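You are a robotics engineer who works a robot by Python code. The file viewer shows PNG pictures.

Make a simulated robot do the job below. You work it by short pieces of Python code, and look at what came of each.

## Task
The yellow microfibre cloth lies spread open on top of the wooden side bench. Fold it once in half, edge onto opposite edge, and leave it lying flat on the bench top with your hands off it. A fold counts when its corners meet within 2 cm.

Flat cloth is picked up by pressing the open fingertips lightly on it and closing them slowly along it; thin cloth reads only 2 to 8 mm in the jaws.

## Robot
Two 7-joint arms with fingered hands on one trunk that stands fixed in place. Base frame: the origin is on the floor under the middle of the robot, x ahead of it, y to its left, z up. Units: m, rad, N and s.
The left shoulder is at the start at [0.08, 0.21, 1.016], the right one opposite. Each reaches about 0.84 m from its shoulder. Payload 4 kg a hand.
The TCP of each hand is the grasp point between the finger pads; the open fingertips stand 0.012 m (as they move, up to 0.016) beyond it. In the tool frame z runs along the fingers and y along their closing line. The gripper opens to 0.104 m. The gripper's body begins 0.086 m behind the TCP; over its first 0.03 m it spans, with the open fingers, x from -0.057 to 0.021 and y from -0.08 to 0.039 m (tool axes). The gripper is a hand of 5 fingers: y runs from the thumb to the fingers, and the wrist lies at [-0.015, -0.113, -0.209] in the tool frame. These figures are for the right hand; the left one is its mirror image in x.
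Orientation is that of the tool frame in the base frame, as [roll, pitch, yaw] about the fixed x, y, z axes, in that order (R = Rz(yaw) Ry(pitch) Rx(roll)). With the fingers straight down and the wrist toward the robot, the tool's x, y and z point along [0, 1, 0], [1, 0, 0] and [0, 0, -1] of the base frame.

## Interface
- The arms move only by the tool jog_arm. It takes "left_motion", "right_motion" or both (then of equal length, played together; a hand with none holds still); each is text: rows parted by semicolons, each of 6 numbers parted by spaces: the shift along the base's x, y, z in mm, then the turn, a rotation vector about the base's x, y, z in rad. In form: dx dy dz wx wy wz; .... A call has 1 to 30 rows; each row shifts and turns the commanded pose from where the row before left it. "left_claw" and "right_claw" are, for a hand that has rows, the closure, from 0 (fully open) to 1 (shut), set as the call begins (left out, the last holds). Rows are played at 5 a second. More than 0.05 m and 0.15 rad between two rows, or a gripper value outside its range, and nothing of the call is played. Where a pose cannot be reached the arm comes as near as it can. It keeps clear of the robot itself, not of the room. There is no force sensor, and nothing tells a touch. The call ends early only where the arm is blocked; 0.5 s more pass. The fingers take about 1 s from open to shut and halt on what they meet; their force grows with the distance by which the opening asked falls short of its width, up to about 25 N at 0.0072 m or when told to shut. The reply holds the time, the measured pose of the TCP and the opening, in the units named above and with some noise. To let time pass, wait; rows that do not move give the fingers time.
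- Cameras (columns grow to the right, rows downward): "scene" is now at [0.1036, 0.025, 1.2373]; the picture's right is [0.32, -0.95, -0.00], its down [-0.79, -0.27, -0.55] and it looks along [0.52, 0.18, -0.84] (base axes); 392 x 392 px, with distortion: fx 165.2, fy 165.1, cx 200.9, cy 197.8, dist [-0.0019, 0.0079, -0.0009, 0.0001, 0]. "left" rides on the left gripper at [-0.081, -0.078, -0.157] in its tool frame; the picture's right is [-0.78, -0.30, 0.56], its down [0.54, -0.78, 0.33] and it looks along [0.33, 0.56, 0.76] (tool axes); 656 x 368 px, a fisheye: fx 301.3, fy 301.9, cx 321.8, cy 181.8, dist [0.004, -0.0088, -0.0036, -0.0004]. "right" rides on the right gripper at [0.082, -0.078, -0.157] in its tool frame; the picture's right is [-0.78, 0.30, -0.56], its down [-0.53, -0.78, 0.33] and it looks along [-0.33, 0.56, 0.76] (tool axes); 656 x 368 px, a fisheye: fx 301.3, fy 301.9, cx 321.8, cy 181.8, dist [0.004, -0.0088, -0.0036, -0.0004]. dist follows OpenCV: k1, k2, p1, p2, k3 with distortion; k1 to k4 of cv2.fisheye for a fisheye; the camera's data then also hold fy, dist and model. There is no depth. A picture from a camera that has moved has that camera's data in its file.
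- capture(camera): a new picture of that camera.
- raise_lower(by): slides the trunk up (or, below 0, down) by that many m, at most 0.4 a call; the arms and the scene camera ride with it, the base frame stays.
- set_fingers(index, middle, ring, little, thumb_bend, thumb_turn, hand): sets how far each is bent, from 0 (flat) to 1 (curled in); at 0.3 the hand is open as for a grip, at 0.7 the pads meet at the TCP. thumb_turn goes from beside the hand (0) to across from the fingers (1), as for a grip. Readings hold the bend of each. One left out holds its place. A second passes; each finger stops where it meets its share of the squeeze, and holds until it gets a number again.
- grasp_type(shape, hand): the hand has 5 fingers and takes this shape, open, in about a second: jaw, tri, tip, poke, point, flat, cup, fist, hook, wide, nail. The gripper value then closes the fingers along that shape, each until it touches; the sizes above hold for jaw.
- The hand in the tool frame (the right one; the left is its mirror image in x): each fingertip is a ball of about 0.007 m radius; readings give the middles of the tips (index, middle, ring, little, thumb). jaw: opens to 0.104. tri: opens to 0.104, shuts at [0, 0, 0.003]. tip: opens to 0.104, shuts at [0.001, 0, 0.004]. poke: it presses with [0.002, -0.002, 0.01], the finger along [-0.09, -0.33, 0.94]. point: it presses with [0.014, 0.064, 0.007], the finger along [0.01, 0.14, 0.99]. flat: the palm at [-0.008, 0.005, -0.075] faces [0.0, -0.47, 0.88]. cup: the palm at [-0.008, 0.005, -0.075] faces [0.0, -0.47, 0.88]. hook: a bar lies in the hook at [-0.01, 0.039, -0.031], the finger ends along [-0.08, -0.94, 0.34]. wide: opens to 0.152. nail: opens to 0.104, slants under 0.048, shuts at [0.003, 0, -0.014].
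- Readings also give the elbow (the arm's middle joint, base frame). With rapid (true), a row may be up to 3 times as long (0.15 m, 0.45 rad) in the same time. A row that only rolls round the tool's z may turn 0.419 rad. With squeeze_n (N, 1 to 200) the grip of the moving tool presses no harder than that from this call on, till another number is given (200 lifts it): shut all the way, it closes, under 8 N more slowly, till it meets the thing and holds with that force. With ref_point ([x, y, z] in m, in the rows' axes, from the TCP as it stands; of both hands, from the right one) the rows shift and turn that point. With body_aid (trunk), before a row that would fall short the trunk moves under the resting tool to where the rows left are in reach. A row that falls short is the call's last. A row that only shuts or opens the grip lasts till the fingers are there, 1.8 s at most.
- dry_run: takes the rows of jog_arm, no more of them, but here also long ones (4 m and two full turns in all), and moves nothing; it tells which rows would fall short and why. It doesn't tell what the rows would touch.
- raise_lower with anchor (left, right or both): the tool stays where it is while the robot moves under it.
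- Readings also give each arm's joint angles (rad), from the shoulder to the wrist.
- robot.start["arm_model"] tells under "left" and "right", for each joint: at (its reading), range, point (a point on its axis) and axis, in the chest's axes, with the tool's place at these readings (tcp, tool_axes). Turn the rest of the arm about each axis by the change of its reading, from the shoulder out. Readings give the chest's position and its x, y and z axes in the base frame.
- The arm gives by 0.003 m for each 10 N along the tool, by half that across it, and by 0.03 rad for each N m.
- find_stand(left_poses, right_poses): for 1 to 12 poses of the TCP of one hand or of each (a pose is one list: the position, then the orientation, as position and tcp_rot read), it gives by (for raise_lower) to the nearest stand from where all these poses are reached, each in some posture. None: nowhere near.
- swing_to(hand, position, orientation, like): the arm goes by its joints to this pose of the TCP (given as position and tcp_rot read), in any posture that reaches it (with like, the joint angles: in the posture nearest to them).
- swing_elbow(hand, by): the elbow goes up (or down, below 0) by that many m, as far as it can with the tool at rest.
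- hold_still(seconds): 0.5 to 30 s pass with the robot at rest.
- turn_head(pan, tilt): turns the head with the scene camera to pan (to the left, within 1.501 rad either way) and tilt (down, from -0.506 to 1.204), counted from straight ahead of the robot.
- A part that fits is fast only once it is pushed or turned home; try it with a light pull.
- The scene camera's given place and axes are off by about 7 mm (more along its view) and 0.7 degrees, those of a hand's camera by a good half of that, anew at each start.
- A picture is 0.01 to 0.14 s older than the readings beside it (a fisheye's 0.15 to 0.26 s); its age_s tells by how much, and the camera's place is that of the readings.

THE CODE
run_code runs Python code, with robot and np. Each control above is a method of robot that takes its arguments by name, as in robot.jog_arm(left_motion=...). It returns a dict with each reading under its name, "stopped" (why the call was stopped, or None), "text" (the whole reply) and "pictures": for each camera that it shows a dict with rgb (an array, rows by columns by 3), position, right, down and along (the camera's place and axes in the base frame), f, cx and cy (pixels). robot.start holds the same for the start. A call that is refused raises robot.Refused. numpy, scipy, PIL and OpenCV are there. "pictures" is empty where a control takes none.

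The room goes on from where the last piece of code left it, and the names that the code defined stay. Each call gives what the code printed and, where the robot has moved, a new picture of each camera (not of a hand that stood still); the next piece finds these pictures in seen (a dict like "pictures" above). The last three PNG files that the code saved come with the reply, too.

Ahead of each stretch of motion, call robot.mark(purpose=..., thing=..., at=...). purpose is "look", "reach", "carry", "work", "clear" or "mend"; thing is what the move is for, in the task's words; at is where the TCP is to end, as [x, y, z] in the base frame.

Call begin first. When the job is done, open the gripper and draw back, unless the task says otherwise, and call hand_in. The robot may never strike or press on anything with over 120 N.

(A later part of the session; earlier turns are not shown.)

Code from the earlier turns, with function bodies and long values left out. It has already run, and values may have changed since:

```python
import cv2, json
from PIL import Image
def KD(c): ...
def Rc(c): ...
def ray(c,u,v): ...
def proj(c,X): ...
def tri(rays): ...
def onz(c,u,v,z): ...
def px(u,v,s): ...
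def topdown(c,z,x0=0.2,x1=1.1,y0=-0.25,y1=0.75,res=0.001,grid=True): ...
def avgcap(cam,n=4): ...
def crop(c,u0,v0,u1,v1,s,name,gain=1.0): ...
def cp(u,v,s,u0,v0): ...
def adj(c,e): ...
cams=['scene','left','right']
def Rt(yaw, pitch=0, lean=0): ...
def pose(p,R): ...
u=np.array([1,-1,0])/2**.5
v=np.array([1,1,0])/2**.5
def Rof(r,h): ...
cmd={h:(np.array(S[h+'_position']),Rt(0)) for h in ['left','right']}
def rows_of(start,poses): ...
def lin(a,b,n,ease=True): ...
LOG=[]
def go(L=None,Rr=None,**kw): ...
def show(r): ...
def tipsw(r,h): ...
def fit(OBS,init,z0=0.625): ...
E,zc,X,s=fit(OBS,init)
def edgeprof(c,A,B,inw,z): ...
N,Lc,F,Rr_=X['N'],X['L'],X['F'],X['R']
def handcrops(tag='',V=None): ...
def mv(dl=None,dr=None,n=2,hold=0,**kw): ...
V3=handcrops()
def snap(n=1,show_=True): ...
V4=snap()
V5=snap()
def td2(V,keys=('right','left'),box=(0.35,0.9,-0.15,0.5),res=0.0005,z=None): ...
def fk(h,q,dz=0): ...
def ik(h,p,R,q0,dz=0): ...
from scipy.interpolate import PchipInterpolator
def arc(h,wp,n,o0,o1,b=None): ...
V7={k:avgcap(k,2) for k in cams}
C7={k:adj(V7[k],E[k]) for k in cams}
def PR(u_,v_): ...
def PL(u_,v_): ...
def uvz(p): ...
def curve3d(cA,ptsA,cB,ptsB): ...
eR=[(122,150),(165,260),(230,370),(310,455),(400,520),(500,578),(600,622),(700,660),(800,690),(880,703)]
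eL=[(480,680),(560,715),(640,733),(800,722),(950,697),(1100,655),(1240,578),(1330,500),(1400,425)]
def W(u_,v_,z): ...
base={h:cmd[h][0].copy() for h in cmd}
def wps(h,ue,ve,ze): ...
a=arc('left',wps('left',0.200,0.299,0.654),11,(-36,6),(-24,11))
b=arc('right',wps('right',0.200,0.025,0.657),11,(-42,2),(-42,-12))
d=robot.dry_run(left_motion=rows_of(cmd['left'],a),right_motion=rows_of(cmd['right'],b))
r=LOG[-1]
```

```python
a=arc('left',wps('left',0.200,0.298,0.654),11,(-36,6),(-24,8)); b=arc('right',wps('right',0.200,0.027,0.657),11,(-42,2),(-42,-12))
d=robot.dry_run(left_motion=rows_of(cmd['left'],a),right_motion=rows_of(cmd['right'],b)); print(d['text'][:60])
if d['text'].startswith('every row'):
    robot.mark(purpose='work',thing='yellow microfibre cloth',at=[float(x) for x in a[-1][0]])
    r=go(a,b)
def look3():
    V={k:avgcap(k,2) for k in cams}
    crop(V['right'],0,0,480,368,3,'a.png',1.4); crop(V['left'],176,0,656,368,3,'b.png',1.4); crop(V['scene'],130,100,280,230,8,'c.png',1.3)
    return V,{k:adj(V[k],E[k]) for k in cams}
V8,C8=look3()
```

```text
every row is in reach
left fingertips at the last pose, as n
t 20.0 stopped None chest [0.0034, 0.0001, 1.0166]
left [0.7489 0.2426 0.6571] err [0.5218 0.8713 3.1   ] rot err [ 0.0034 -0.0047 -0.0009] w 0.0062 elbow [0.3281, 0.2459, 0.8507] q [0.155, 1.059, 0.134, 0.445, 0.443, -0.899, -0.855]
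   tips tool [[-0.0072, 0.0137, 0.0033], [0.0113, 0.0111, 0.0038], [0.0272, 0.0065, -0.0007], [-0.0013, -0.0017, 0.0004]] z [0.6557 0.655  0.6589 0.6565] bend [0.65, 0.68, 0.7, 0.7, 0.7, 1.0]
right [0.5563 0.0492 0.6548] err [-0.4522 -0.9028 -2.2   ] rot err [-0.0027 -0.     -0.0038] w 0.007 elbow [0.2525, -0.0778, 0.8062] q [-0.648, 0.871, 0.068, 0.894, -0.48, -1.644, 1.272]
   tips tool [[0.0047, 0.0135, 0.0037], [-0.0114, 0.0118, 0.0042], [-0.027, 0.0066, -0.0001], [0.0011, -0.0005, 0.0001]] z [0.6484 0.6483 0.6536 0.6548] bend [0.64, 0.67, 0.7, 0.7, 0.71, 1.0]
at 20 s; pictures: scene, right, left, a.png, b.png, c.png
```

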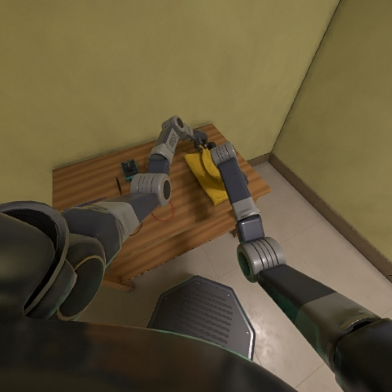

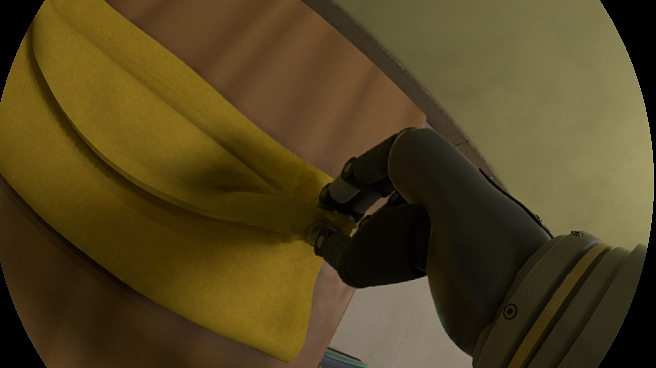

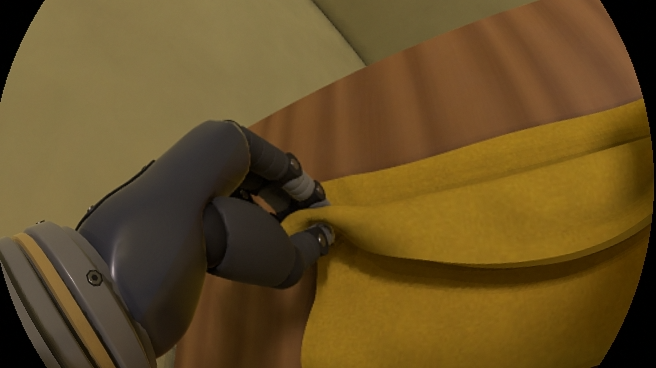

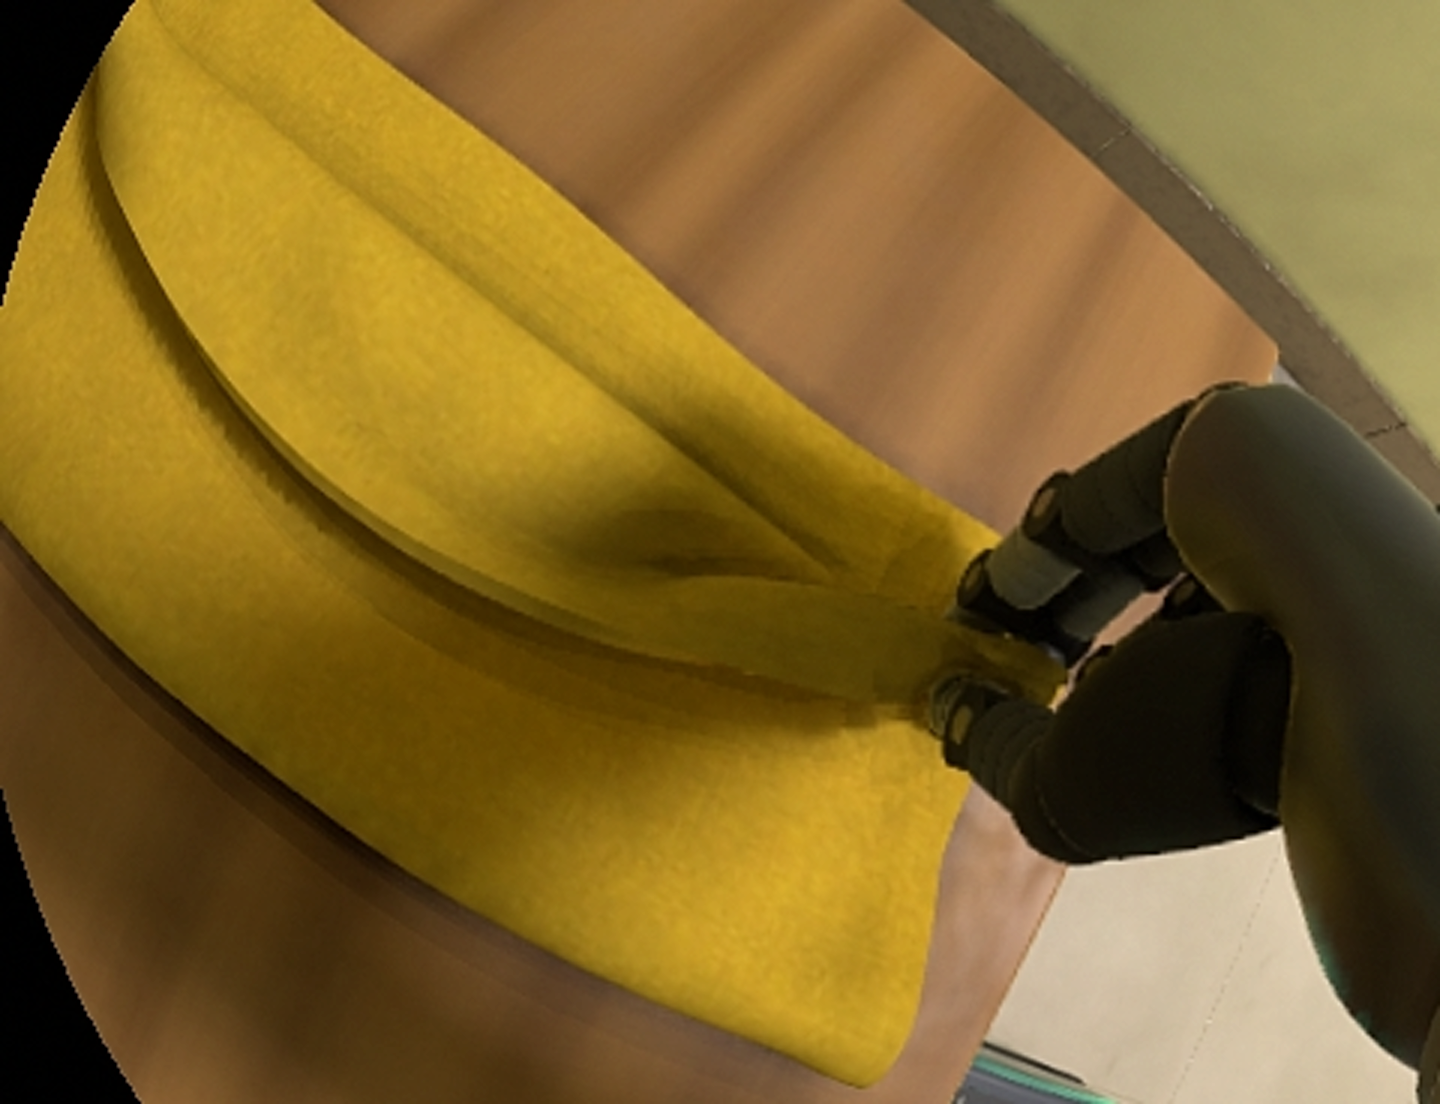

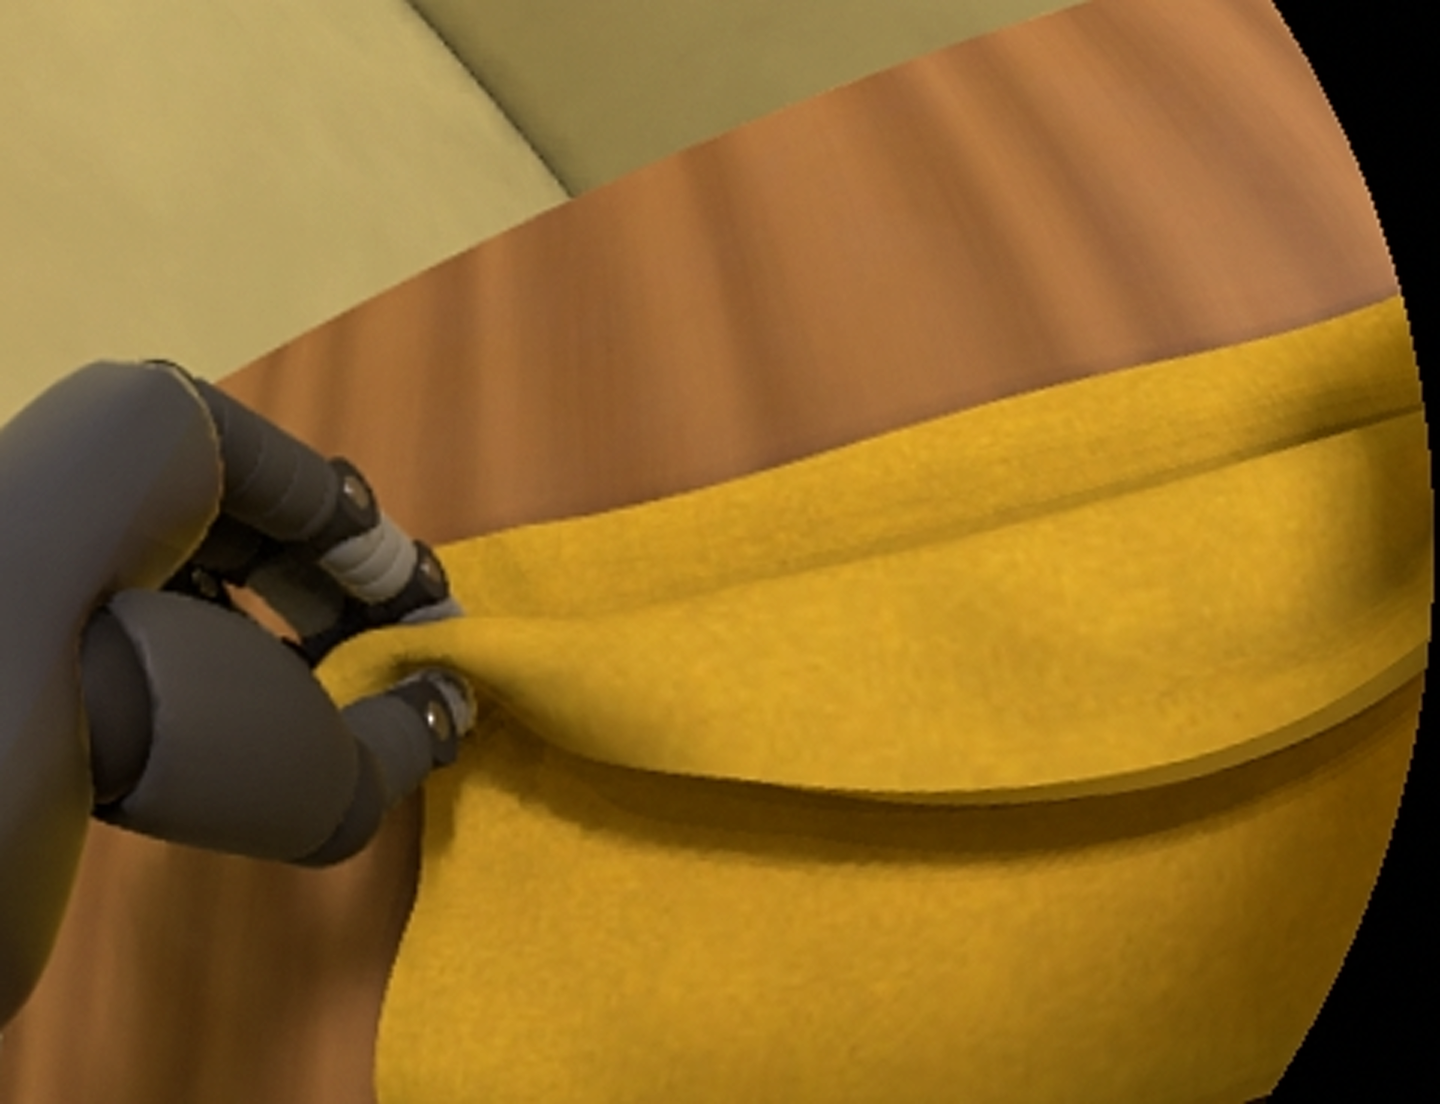

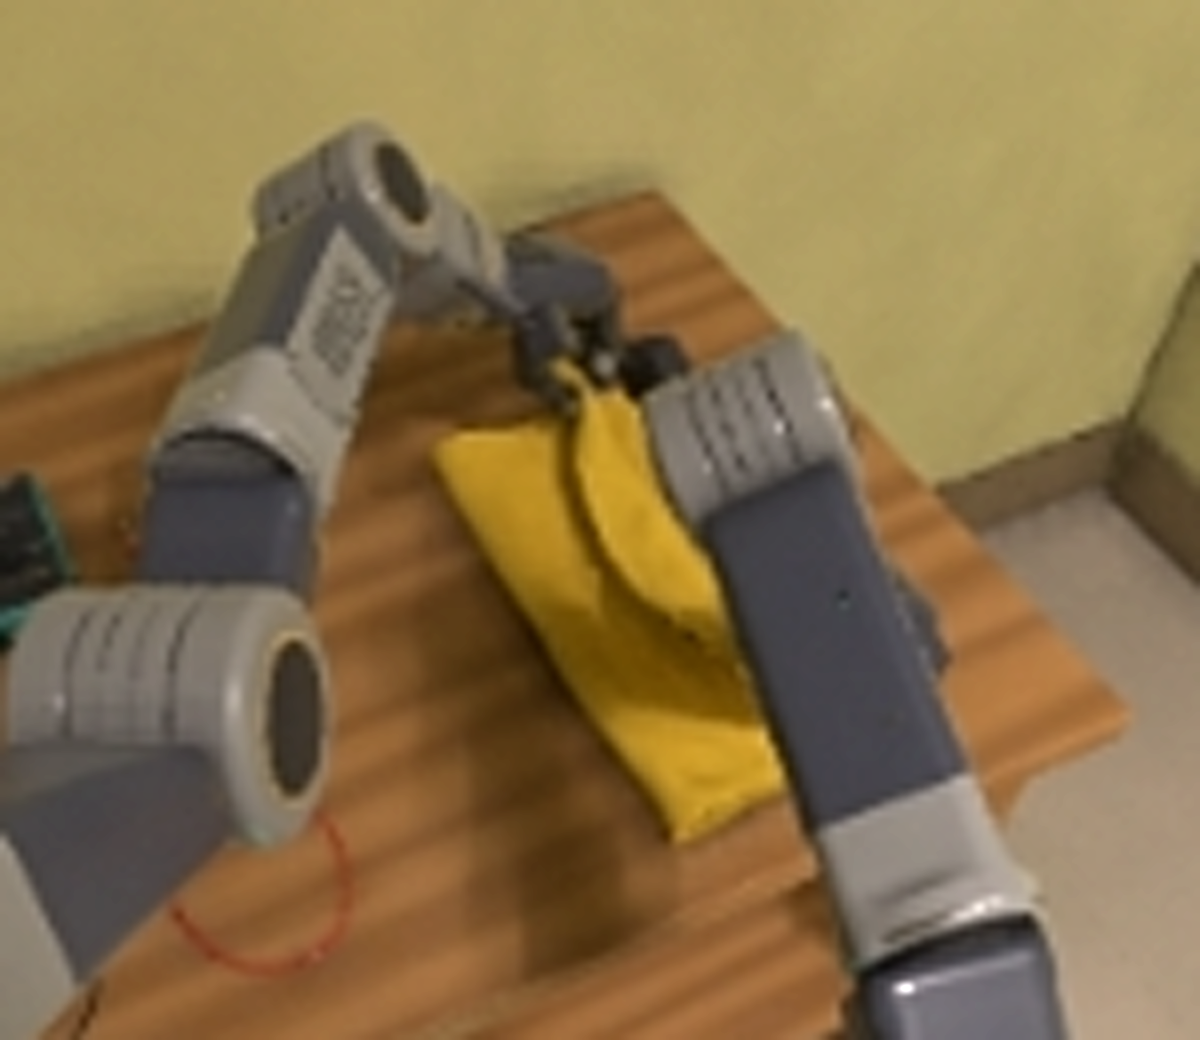

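```python
def tduv(c,z,u0=0.0,u1=0.36,v0=-0.07,v1=0.40,res=0.0004,gain=1.3):
    us=np.arange(u1,u0,-res); vs=np.arange(v1,v0,-res); Vv,Uu=np.meshgrid(vs,us)
    pts=N+Uu[...,None]*u+Vv[...,None]*v; pts[...,2]=z
    uv=proj(c,pts.reshape(-1,3)).reshape(Uu.shape+(2,)).astype(np.float32)
    im=np.clip(cv2.remap(c['rgb'],uv[...,0],uv[...,1],cv2.INTER_CUBIC)*gain,0,255).astype(np.uint8); ov=im.copy()
    for x in np.arange(np.ceil(u0/.05)*.05,u1,.05):
        r_=int(round((u1-x)/res)); cv2.line(ov,(0,r_),(im.shape[1],r_),(255,255,255),1); cv2.putText(im,f'u{x:.2f}',(2,r_-2),0,0.45,(255,255,255))
    for y in np.arange(np.ceil(v0/.05)*.05,v1,.05):
        r_=int(round((v1-y)/res)); cv2.line(ov,(r_,0),(r_,im.shape[0]),(255,255,255),1); cv2.putText(im,f'v{y:.2f}',(r_+2,12),0,0.45,(255,255,255))
    return cv2.addWeighted(ov,.25,im,.75,0)
Image.fromarray(tduv(C8['right'],zc)).save('a.png'); Image.fromarray(tduv(C8['left'],zc)).save('b.png')
eR=[(100,130),(135,240),(200,350),(290,455),(400,535),(500,590),(600,632),(700,662)]
eL=[(480,690),(560,745),(640,768),(800,788),(950,793),(1100,780),(1240,737),(1330,692),(1420,640)]
print('edge'); curve3d(C8['right'],[PR(*p_) for p_ in eR],C8['left'],[PL(*p_) for p_ in eL])
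for h in ['left','right']: print(h,uvz(np.array(LOG[-1][h+'_position'])),'cam',uvz(C8[h]['position']))
for nm,c,pts in [('farR',C8['right'],[PR(318,0),PR(600,230),PR(800,405),PR(995,527)]),('farL',C8['left'],[PL(440,545),PL(800,460),PL(1100,375),PL(1398,296)]),('crestR',C8['right'],[PR(230,100),PR(450,280),PR(650,430),PR(800,550)]),('crestL',C8['left'],[PL(620,615),PL(800,578),PL(1100,498),PL(1400,412)]),('foldR',C8['right'],[PR(5,528),PR(200,715),PR(500,920),PR(865,1086)]),('foldS',C8['scene'],[cp(*p_,8,130,100) for p_ in [(435,460),(520,590),(600,710),(678,842)]]),('edgeS',C8['scene'],[cp(*p_,8,130,100) for p_ in [(580,450),(598,530),(630,585),(690,630)]]),('edgeR',C8['right'],[PR(*p_) for p_ in eR])]:
    print(nm)
    for p_ in pts:
        o,d=ray(c,*p_); print('  ',[uvz(o+d*(z-o[2])/d[2]).round(3).tolist() for z in (0.6244,0.635,0.645,0.655,0.665)])
```

```text
edge
[[0.185, 0.265, 0.653]]
[[0.173, 0.229, 0.655]]
[[0.166, 0.197, 0.656]]
[[0.162, 0.164, 0.664]]
[[0.162, 0.134, 0.686]]
[]
[]
[]
left [0.1998 0.299  0.6571] cam [0.1358 0.1862 0.7937]
right [0.2003 0.026  0.6548] cam [0.1513 0.1067 0.8256]
farR
   [[0.256, 0.268, 0.624], [0.251, 0.26, 0.635], [0.246, 0.252, 0.645], [0.24, 0.244, 0.655], [0.235, 0.236, 0.665]]
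   [[0.252, 0.155, 0.624], [0.247, 0.152, 0.635], [0.242, 0.15, 0.645], [0.237, 0.148, 0.655], [0.232, 0.145, 0.665]]
   [[0.248, 0.088, 0.624], [0.243, 0.089, 0.635], [0.238, 0.09, 0.645], [0.233, 0.091, 0.655], [0.228, 0.092, 0.665]]
   [[0.255, 0.028, 0.624], [0.249, 0.032, 0.635], [0.244, 0.036, 0.645], [0.239, 0.04, 0.655], [0.234, 0.044, 0.665]]
farL
   [[0.259, 0.323, 0.624], [0.251, 0.315, 0.635], [0.244, 0.307, 0.645], [0.237, 0.299, 0.655], [0.229, 0.29, 0.665]]
   [[0.253, 0.222, 0.624], [0.245, 0.22, 0.635], [0.238, 0.218, 0.645], [0.232, 0.215, 0.655], [0.225, 0.213, 0.665]]
   [[0.252, 0.15, 0.624], [0.244, 0.152, 0.635], [0.238, 0.154, 0.645], [0.231, 0.157, 0.655], [0.224, 0.159, 0.665]]
   [[0.249, 0.066, 0.624], [0.242, 0.074, 0.635], [0.235, 0.081, 0.645], [0.228, 0.088, 0.655], [0.222, 0.095, 0.665]]
crestR
   [[0.219, 0.261, 0.624], [0.216, 0.253, 0.635], [0.212, 0.246, 0.645], [0.209, 0.238, 0.655], [0.205, 0.23, 0.665]]
   [[0.219, 0.175, 0.624], [0.215, 0.171, 0.635], [0.212, 0.168, 0.645], [0.209, 0.164, 0.655], [0.205, 0.161, 0.665]]
   [[0.22, 0.114, 0.624], [0.216, 0.114, 0.635], [0.213, 0.113, 0.645], [0.209, 0.113, 0.655], [0.206, 0.112, 0.665]]
   [[0.218, 0.069, 0.624], [0.214, 0.071, 0.635], [0.211, 0.073, 0.645], [0.208, 0.074, 0.655], [0.204, 0.076, 0.665]]
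crestL
   [[0.225, 0.269, 0.624], [0.22, 0.264, 0.635], [0.214, 0.259, 0.645], [0.209, 0.254, 0.655], [0.204, 0.249, 0.665]]
   [[0.224, 0.226, 0.624], [0.218, 0.223, 0.635], [0.213, 0.221, 0.645], [0.208, 0.219, 0.655], [0.203, 0.216, 0.665]]
   [[0.224, 0.159, 0.624], [0.218, 0.161, 0.635], [0.213, 0.163, 0.645], [0.208, 0.164, 0.655], [0.203, 0.166, 0.665]]
   [[0.222, 0.083, 0.624], [0.217, 0.089, 0.635], [0.212, 0.095, 0.645], [0.207, 0.101, 0.655], [0.202, 0.108, 0.665]]
foldR
   [[0.105, 0.233, 0.624], [0.108, 0.227, 0.635], [0.11, 0.22, 0.645], [0.112, 0.214, 0.655], [0.115, 0.208, 0.665]]
   [[0.107, 0.163, 0.624], [0.11, 0.16, 0.635], [0.112, 0.157, 0.645], [0.114, 0.154, 0.655], [0.116, 0.152, 0.665]]
   [[0.109, 0.084, 0.624], [0.111, 0.085, 0.635], [0.113, 0.086, 0.645], [0.115, 0.087, 0.655], [0.118, 0.088, 0.665]]
   [[0.112, -0.013, 0.624], [0.114, -0.007, 0.635], [0.116, -0.001, 0.645], [0.118, 0.005, 0.655], [0.12, 0.011, 0.665]]
foldS
   [[0.112, 0.322, 0.624], [0.108, 0.311, 0.635], [0.105, 0.301, 0.645], [0.101, 0.291, 0.655], [0.098, 0.28, 0.665]]
   [[0.115, 0.196, 0.624], [0.111, 0.187, 0.635], [0.108, 0.179, 0.645], [0.104, 0.171, 0.655], [0.101, 0.162, 0.665]]
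   [[0.118, 0.093, 0.624], [0.114, 0.086, 0.635], [0.111, 0.08, 0.645], [0.107, 0.073, 0.655], [0.104, 0.067, 0.665]]
   [[0.116, -0.003, 0.624], [0.112, -0.009, 0.635], [0.109, -0.013, 0.645], [0.105, -0.018, 0.655], [0.102, -0.023, 0.665]]
edgeS
   [[0.201, 0.289, 0.624], [0.196, 0.279, 0.635], [0.191, 0.269, 0.645], [0.186, 0.259, 0.655], [0.182, 0.25, 0.665]]
   [[0.18, 0.219, 0.624], [0.175, 0.21, 0.635], [0.17, 0.202, 0.645], [0.166, 0.193, 0.655], [0.161, 0.185, 0.665]]
   [[0.177, 0.17, 0.624], [0.172, 0.162, 0.635], [0.168, 0.154, 0.645], [0.163, 0.146, 0.655], [0.159, 0.138, 0.665]]
   [[0.193, 0.123, 0.624], [0.188, 0.115, 0.635], [0.183, 0.108, 0.645], [0.178, 0.101, 0.655], [0.173, 0.094, 0.665]]
edgeR
   [[0.19, 0.29, 0.624], [0.188, 0.281, 0.635], [0.186, 0.271, 0.645], [0.184, 0.262, 0.655], [0.182, 0.253, 0.665]]
   [[0.177, 0.252, 0.624], [0.176, 0.244, 0.635], [0.174, 0.237, 0.645], [0.173, 0.23, 0.655], [0.172, 0.222, 0.665]]
   [[0.169, 0.214, 0.624], [0.168, 0.208, 0.635], [0.167, 0.203, 0.645], [0.166, 0.198, 0.655], [0.165, 0.192, 0.665]]
   [[0.165, 0.178, 0.624], [0.164, 0.174, 0.635], [0.163, 0.171, 0.645], [0.163, 0.167, 0.655], [0.162, 0.164, 0.665]]
   [[0.166, 0.146, 0.624], [0.165, 0.144, 0.635], [0.165, 0.142, 0.645], [0.164, 0.14, 0.655], [0.163, 0.138, 0.665]]
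   [[0.17, 0.121, 0.624], [0.169, 0.12, 0.635], [0.168, 0.119, 0.645], [0.167, 0.118, 0.655], [0.166, 0.118, 0.665]]
   [[0.175, 0.097, 0.624], [0.174, 0.098, 0.635], [0.173, 0.098, 0.645], [0.171, 0.099, 0.655], [0.17, 0.099, 0.665]]
   [[0.182, 0.075, 0.624], [0.181, 0.076, 0.635], [0.179, 0.078, 0.645], [0.178, 0.079, 0.655], [0.176, 0.081, 0.665]]
at 20 s; pictures: a.png, b.png
```

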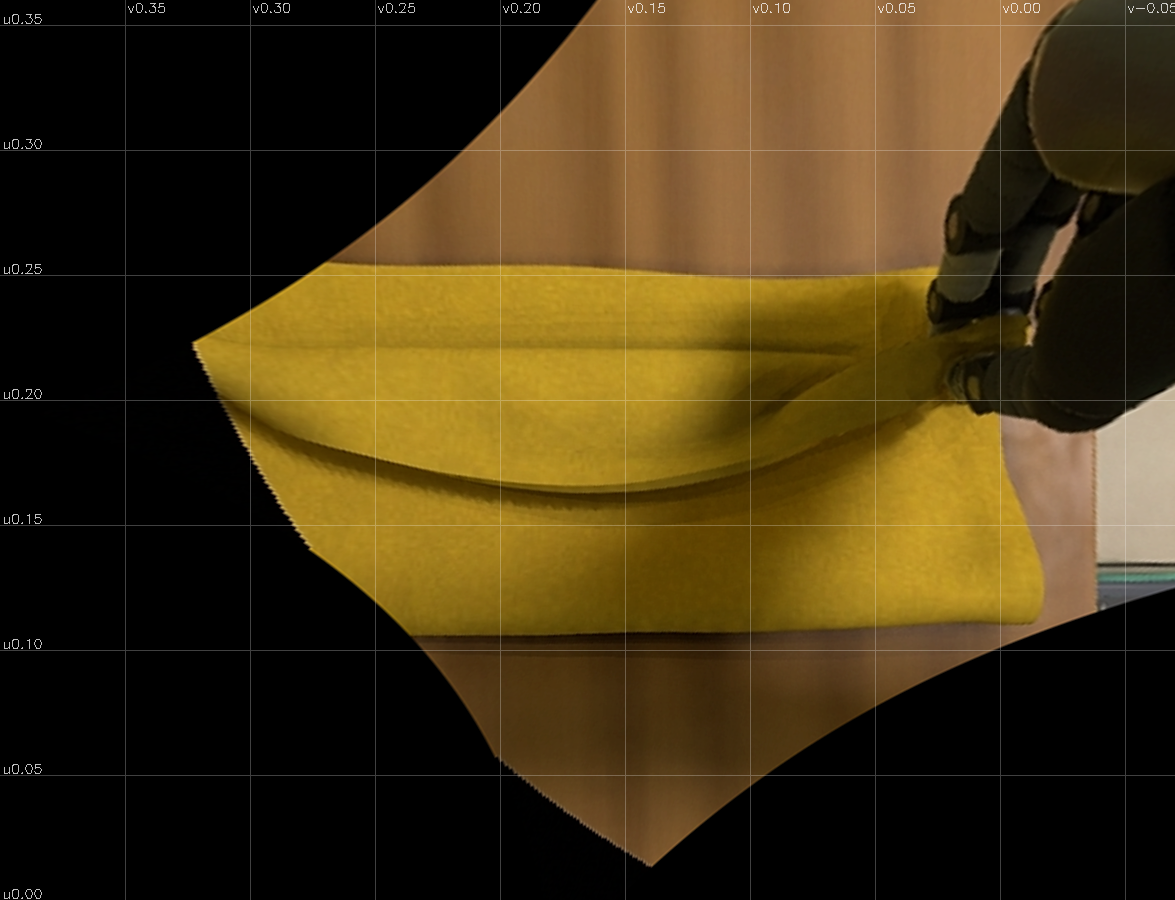

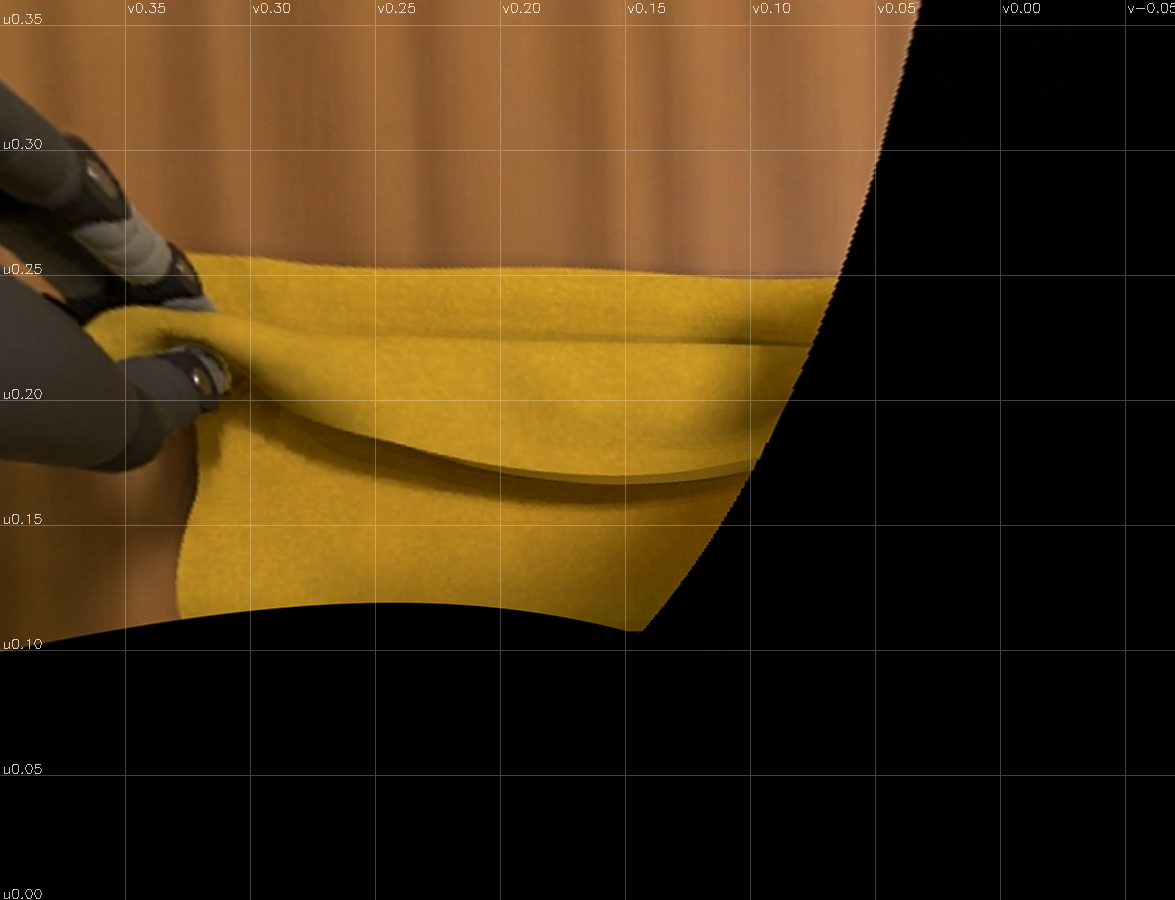

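```python
r=LOG[-1]
def toolray(h,c,uv,r):
    o,d=ray(c,*uv); R=Rof(r,h); p=np.array(r[h+'_position']); return R.T@(o-p),R.T@d
for h,pts in [('left',[PL(322,672),PL(350,640),PL(390,627),PL(450,618),PL(520,617)]),('right',[PR(1062,660),PR(1030,640),PR(980,628),PR(900,603)])]:
    for p_ in pts:
        o,d=toolray(h,C8[h],p_,r); print(h,[(o+d*(y-o[1])/d[1]).round(3).tolist() for y in (0.0,0.005,0.010,0.015)])
for nm,V in [('V3',V3),('V4',V4),('V5',V5)]:
    for k in ['left','right']:
        c=adj(V[k],E[k]); im=tduv(c,zc,0.2,0.4,-0.07,0.4,0.0005)
        m=(im[...,1].astype(float)>0.72*im[...,0])&(im[...,2]<0.35*im[...,1].astype(float))&(im[...,1]>70)
        print(nm,k,[(vv,round(0.4-0.0005*np.argmax(m[:,int((0.4-vv)/0.0005)]),4)) for vv in ([0.29,0.26,0.21] if k=='left' else [0.02,0.04,0.08])])
crop(C8['left'],250,150,400,300,7,'b.png',1.5); crop(C8['right'],240,150,390,368,5,'a.png',2.0); crop(C8['scene'],170,130,250,215,12,'c.png',1.4)
```

```text
left [[0.003, 0.0, -0.028], [0.008, 0.005, -0.02], [0.013, 0.01, -0.012], [0.019, 0.015, -0.005]]
left [[-0.007, 0.0, -0.032], [-0.003, 0.005, -0.024], [0.002, 0.01, -0.017], [0.006, 0.015, -0.009]]
left [[-0.014, 0.0, -0.028], [-0.01, 0.005, -0.02], [-0.006, 0.01, -0.013], [-0.001, 0.015, -0.005]]
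left [[-0.022, 0.0, -0.019], [-0.018, 0.005, -0.011], [-0.014, 0.01, -0.003], [-0.01, 0.015, 0.005]]
left [[-0.029, 0.0, -0.006], [-0.026, 0.005, 0.003], [-0.023, 0.01, 0.012], [-0.019, 0.015, 0.021]]
right [[0.003, 0.0, -0.037], [-0.002, 0.005, -0.029], [-0.007, 0.01, -0.021], [-0.012, 0.015, -0.014]]
right [[0.011, 0.0, -0.036], [0.006, 0.005, -0.029], [0.002, 0.01, -0.021], [-0.003, 0.015, -0.013]]
right [[0.018, 0.0, -0.031], [0.014, 0.005, -0.022], [0.01, 0.01, -0.014], [0.006, 0.015, -0.006]]
right [[0.031, 0.0, -0.023], [0.028, 0.005, -0.014], [0.025, 0.01, -0.005], [0.022, 0.015, 0.003]]
V3 left [(0.29, np.float64(0.3245)), (0.26, np.float64(0.32)), (0.21, np.float64(0.3215))]
V3 right [(0.02, np.float64(0.319)), (0.04, np.float64(0.317)), (0.08, np.float64(0.3135))]
V4 left [(0.29, np.float64(0.308)), (0.26, np.float64(0.3035)), (0.21, np.float64(0.3025))]
V4 right [(0.02, np.float64(0.311)), (0.04, np.float64(0.3115)), (0.08, np.float64(0.3015))]
V5 left [(0.29, np.float64(0.299)), (0.26, np.float64(0.2975)), (0.21, np.float64(0.297))]
V5 right [(0.02, np.float64(0.307)), (0.04, np.float64(0.31)), (0.08, np.float64(0.3055))]
at 20 s; pictures: b.png, a.png, c.png
```

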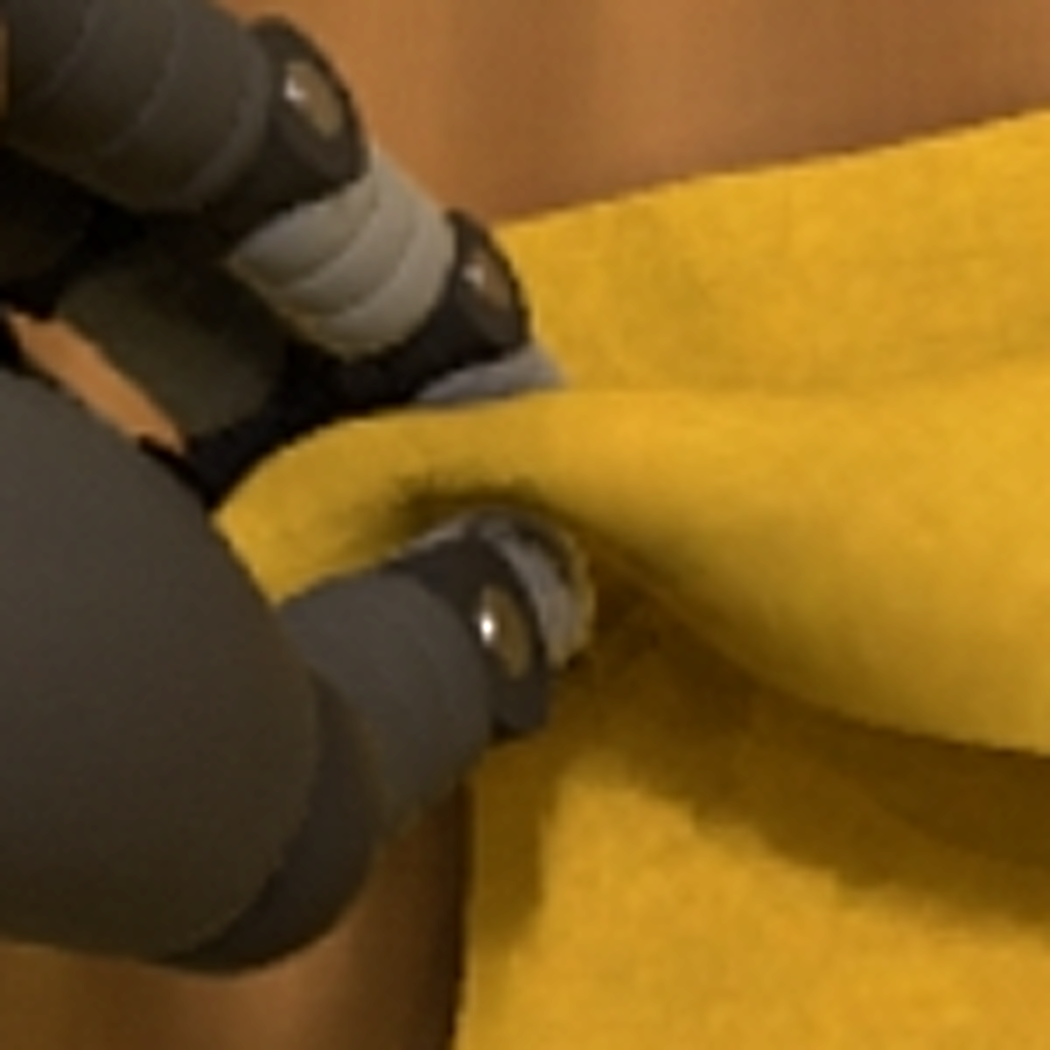

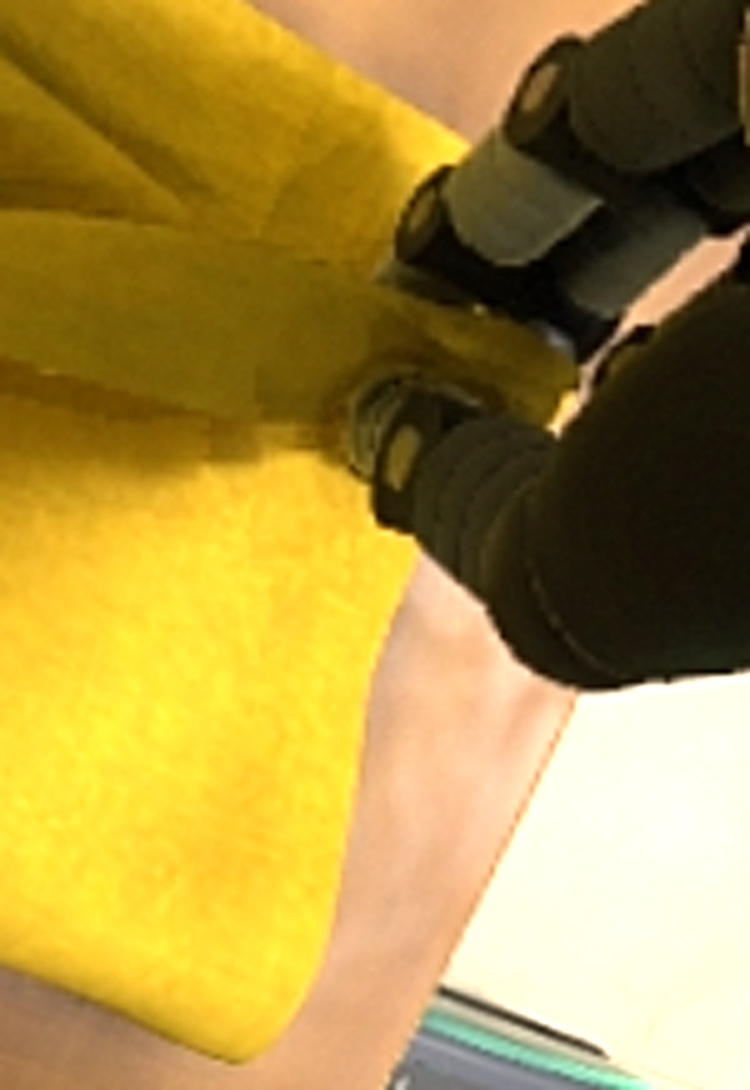

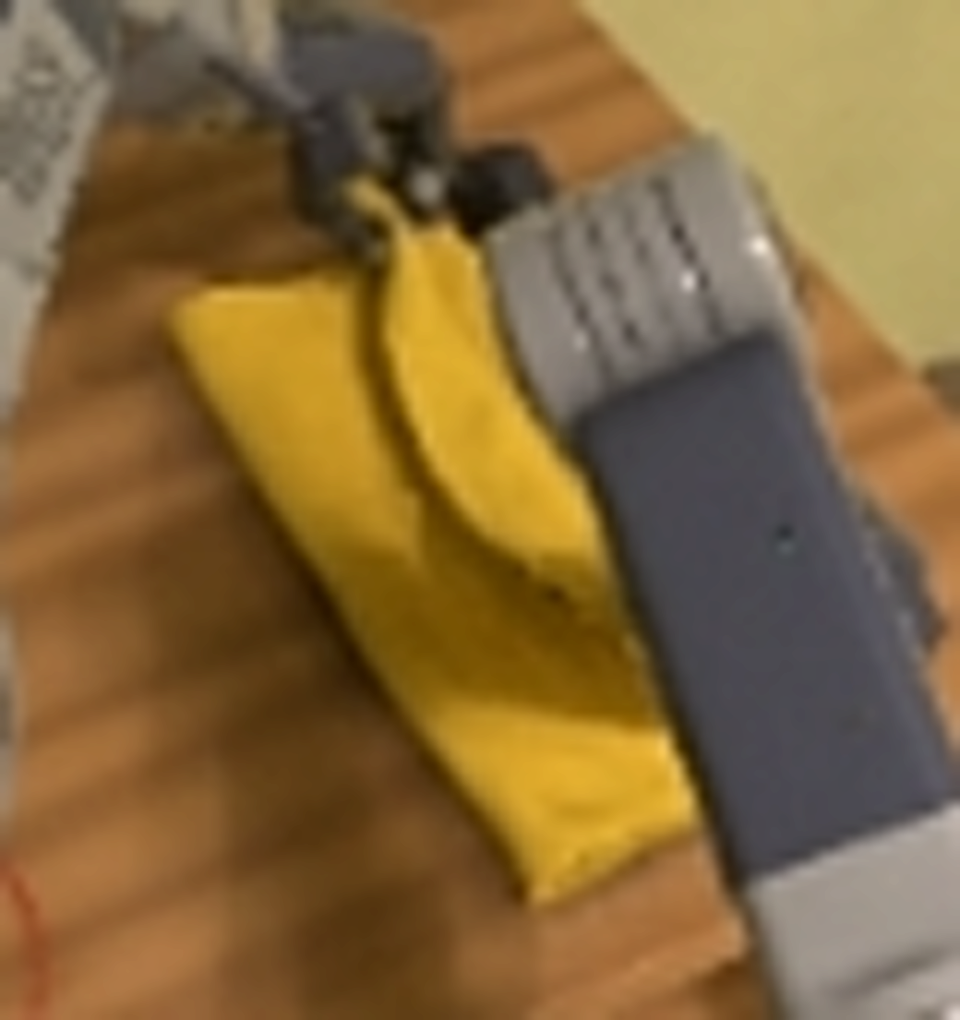

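```python
from scipy.integrate import solve_ivp
from scipy.optimize import brentq, fsolve
def shoot(l,th_end,Fx=0,Fy=0,M=0):
    # from the free end back to the lift-off point; units of L=(EI/w)^(1/3)
    def f(s,y): return [y[1],((l-s)-Fy)*np.cos(y[0])+Fx*np.sin(y[0]),np.cos(y[0]),np.sin(y[0])]
    return solve_ivp(f,[l,0],[th_end,M,0,0],dense_output=True,rtol=1e-8)
seen_=set()
for l0 in [2.5,3,3.5,4,5]:
  for t0 in [2,2.6,3.2]:
    x,i,ok,_=fsolve(lambda p:shoot(*p).y[:2,-1],[l0,t0],full_output=True)
    if ok==1 and x[1]>0.5 and round(x[0],2) not in seen_:
        seen_.add(round(x[0],2)); s_=shoot(*x); Y=s_.sol(np.linspace(0,x[0],200)); xx=Y[2]-Y[2,0]; yy=Y[3]-Y[3,0]
        print('len',x[0],'tip angle',np.degrees(x[1]),'crest x',xx.max(),'tip',xx[-1],yy[-1],'top',yy.max(),'crest to tip',xx.max()-xx[-1])
for l0 in [4,5,6]:
  for fy in [1,1.5,2]:
    def g(p):
        y=shoot(p[0],np.pi,0,p[1]).y[:,-1]; return [y[0],y[1]]
    x,i,ok,_=fsolve(g,[l0,fy],full_output=True)
    if ok==1 and round(x[0],2) not in seen_:
        seen_.add(round(x[0],2)); s_=shoot(x[0],np.pi,0,x[1]); Y=s_.sol(np.linspace(0,x[0],200)); xx=Y[2]-Y[2,0]; yy=Y[3]-Y[3,0]; print('fold',x,xx.max(),xx[-1],yy[-1],yy.max())
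def g(p):
    y=shoot(p[0],np.pi,p[2],p[1]).y[:,-1]; return [y[0],y[1],y[3]]
for g0 in [[5,1,0],[4.7,1.2,0.3],[4.7,1.2,-0.3],[6,1.5,0.3]]:
    x,i,ok,_=fsolve(g,g0,full_output=True)
    if ok==1:
        s_=shoot(x[0],np.pi,x[2],x[1]); Y=s_.sol(np.linspace(0,x[0],200)); xx=Y[2]-Y[2,0]; yy=Y[3]-Y[3,0]; print('long fold',x,'crest',xx.max(),'end',xx[-1],'top',yy.max(),'extra',x[0]-(2*xx.max()-xx[-1]))
```

```text
len 3.572119058759483 tip angle 222.79264168242804 crest x 0.7775284264609124 tip -1.2099099750044018 -3.2708813324492823e-06 top 0.9315005943832028 crest to tip 1.9874384014653141
fold [-9.9465 -1.3568] 1.459796023168946 1.459796023168946 -2.3453344457081667e-05 2.172896722491549
fold [4.6835 0.9385] 0.7570921683967127 -2.4846262483676846 -4.527320764733357e-06 0.9065938424685246
fold [6.6633 4.9318] 1.9125777415658662 1.2611936156752834 -3.406849149407108e-06 1.5547748109453539
long fold [ 4.6835  0.9385 -0.    ] crest 0.7570923342323832 end -2.4846250768790386 top 0.906594370279356 extra 0.684658209483719
long fold [ 4.6835  0.9385 -0.    ] crest 0.7570923342288323 end -2.484625076882828 top 0.9065943702792977 extra 0.6846582094844691
at 20 s; pictures: none, as the robot has not moved
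```

```python
a=lin(cmd['left'],(W(0.192,0.298,0.6375),Rt(-24,8)),5); b=lin(cmd['right'],(W(0.192,0.027,0.6415),Rt(-44,5)),5)
d=robot.dry_run(left_motion=rows_of(cmd['left'],a),right_motion=rows_of(cmd['right'],b)); print(d['text'][:60])
if d['text'].startswith('every row'):
    robot.mark(purpose='work',thing='yellow microfibre cloth',at=[float(x) for x in a[-1][0]])
    r=go(a,b)
V9,C9=look3()
Image.fromarray(tduv(C9['right'],0.637)).save('a.png'); Image.fromarray(tduv(C9['left'],zc)).save('b.png')
```

```text
every row is in reach
left fingertips at the last pose, as n
t 21.7 stopped None chest [0.0029, 0.0001, 1.0167]
left [0.7439 0.2477 0.6392] err [1.1787 0.3144 1.7   ] rot err [ 0.0034 -0.0047 -0.0009] w 0.0062 elbow [0.3254, 0.2466, 0.8432] q [0.166, 1.033, 0.143, 0.436, 0.461, -0.874, -0.894]
   tips tool [[-0.0072, 0.0137, 0.0033], [0.0113, 0.0111, 0.0038], [0.0272, 0.0065, -0.0007], [-0.0013, -0.0017, 0.0004]] z [0.6378 0.6371 0.641  0.6386] bend [0.65, 0.68, 0.7, 0.7, 0.7, 1.0]
right [0.5503 0.0559 0.6402] err [-0.7954  0.1403 -1.3   ] rot err [-0.0023 -0.0052 -0.0019] w 0.0071 elbow [0.231, -0.0745, 0.7911] q [-0.735, 0.812, -0.065, 0.848, -0.693, -1.62, 1.501]
   tips tool [[0.0047, 0.0135, 0.0037], [-0.0114, 0.0118, 0.0042], [-0.027, 0.0066, -0.0001], [0.001, 0.0005, -0.0015]] z [0.6378 0.6371 0.6409 0.6417] bend [0.64, 0.67, 0.7, 0.7, 0.71, 1.0]
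at 22 s; pictures: scene, right, left, c.png, a.png, b.png
```

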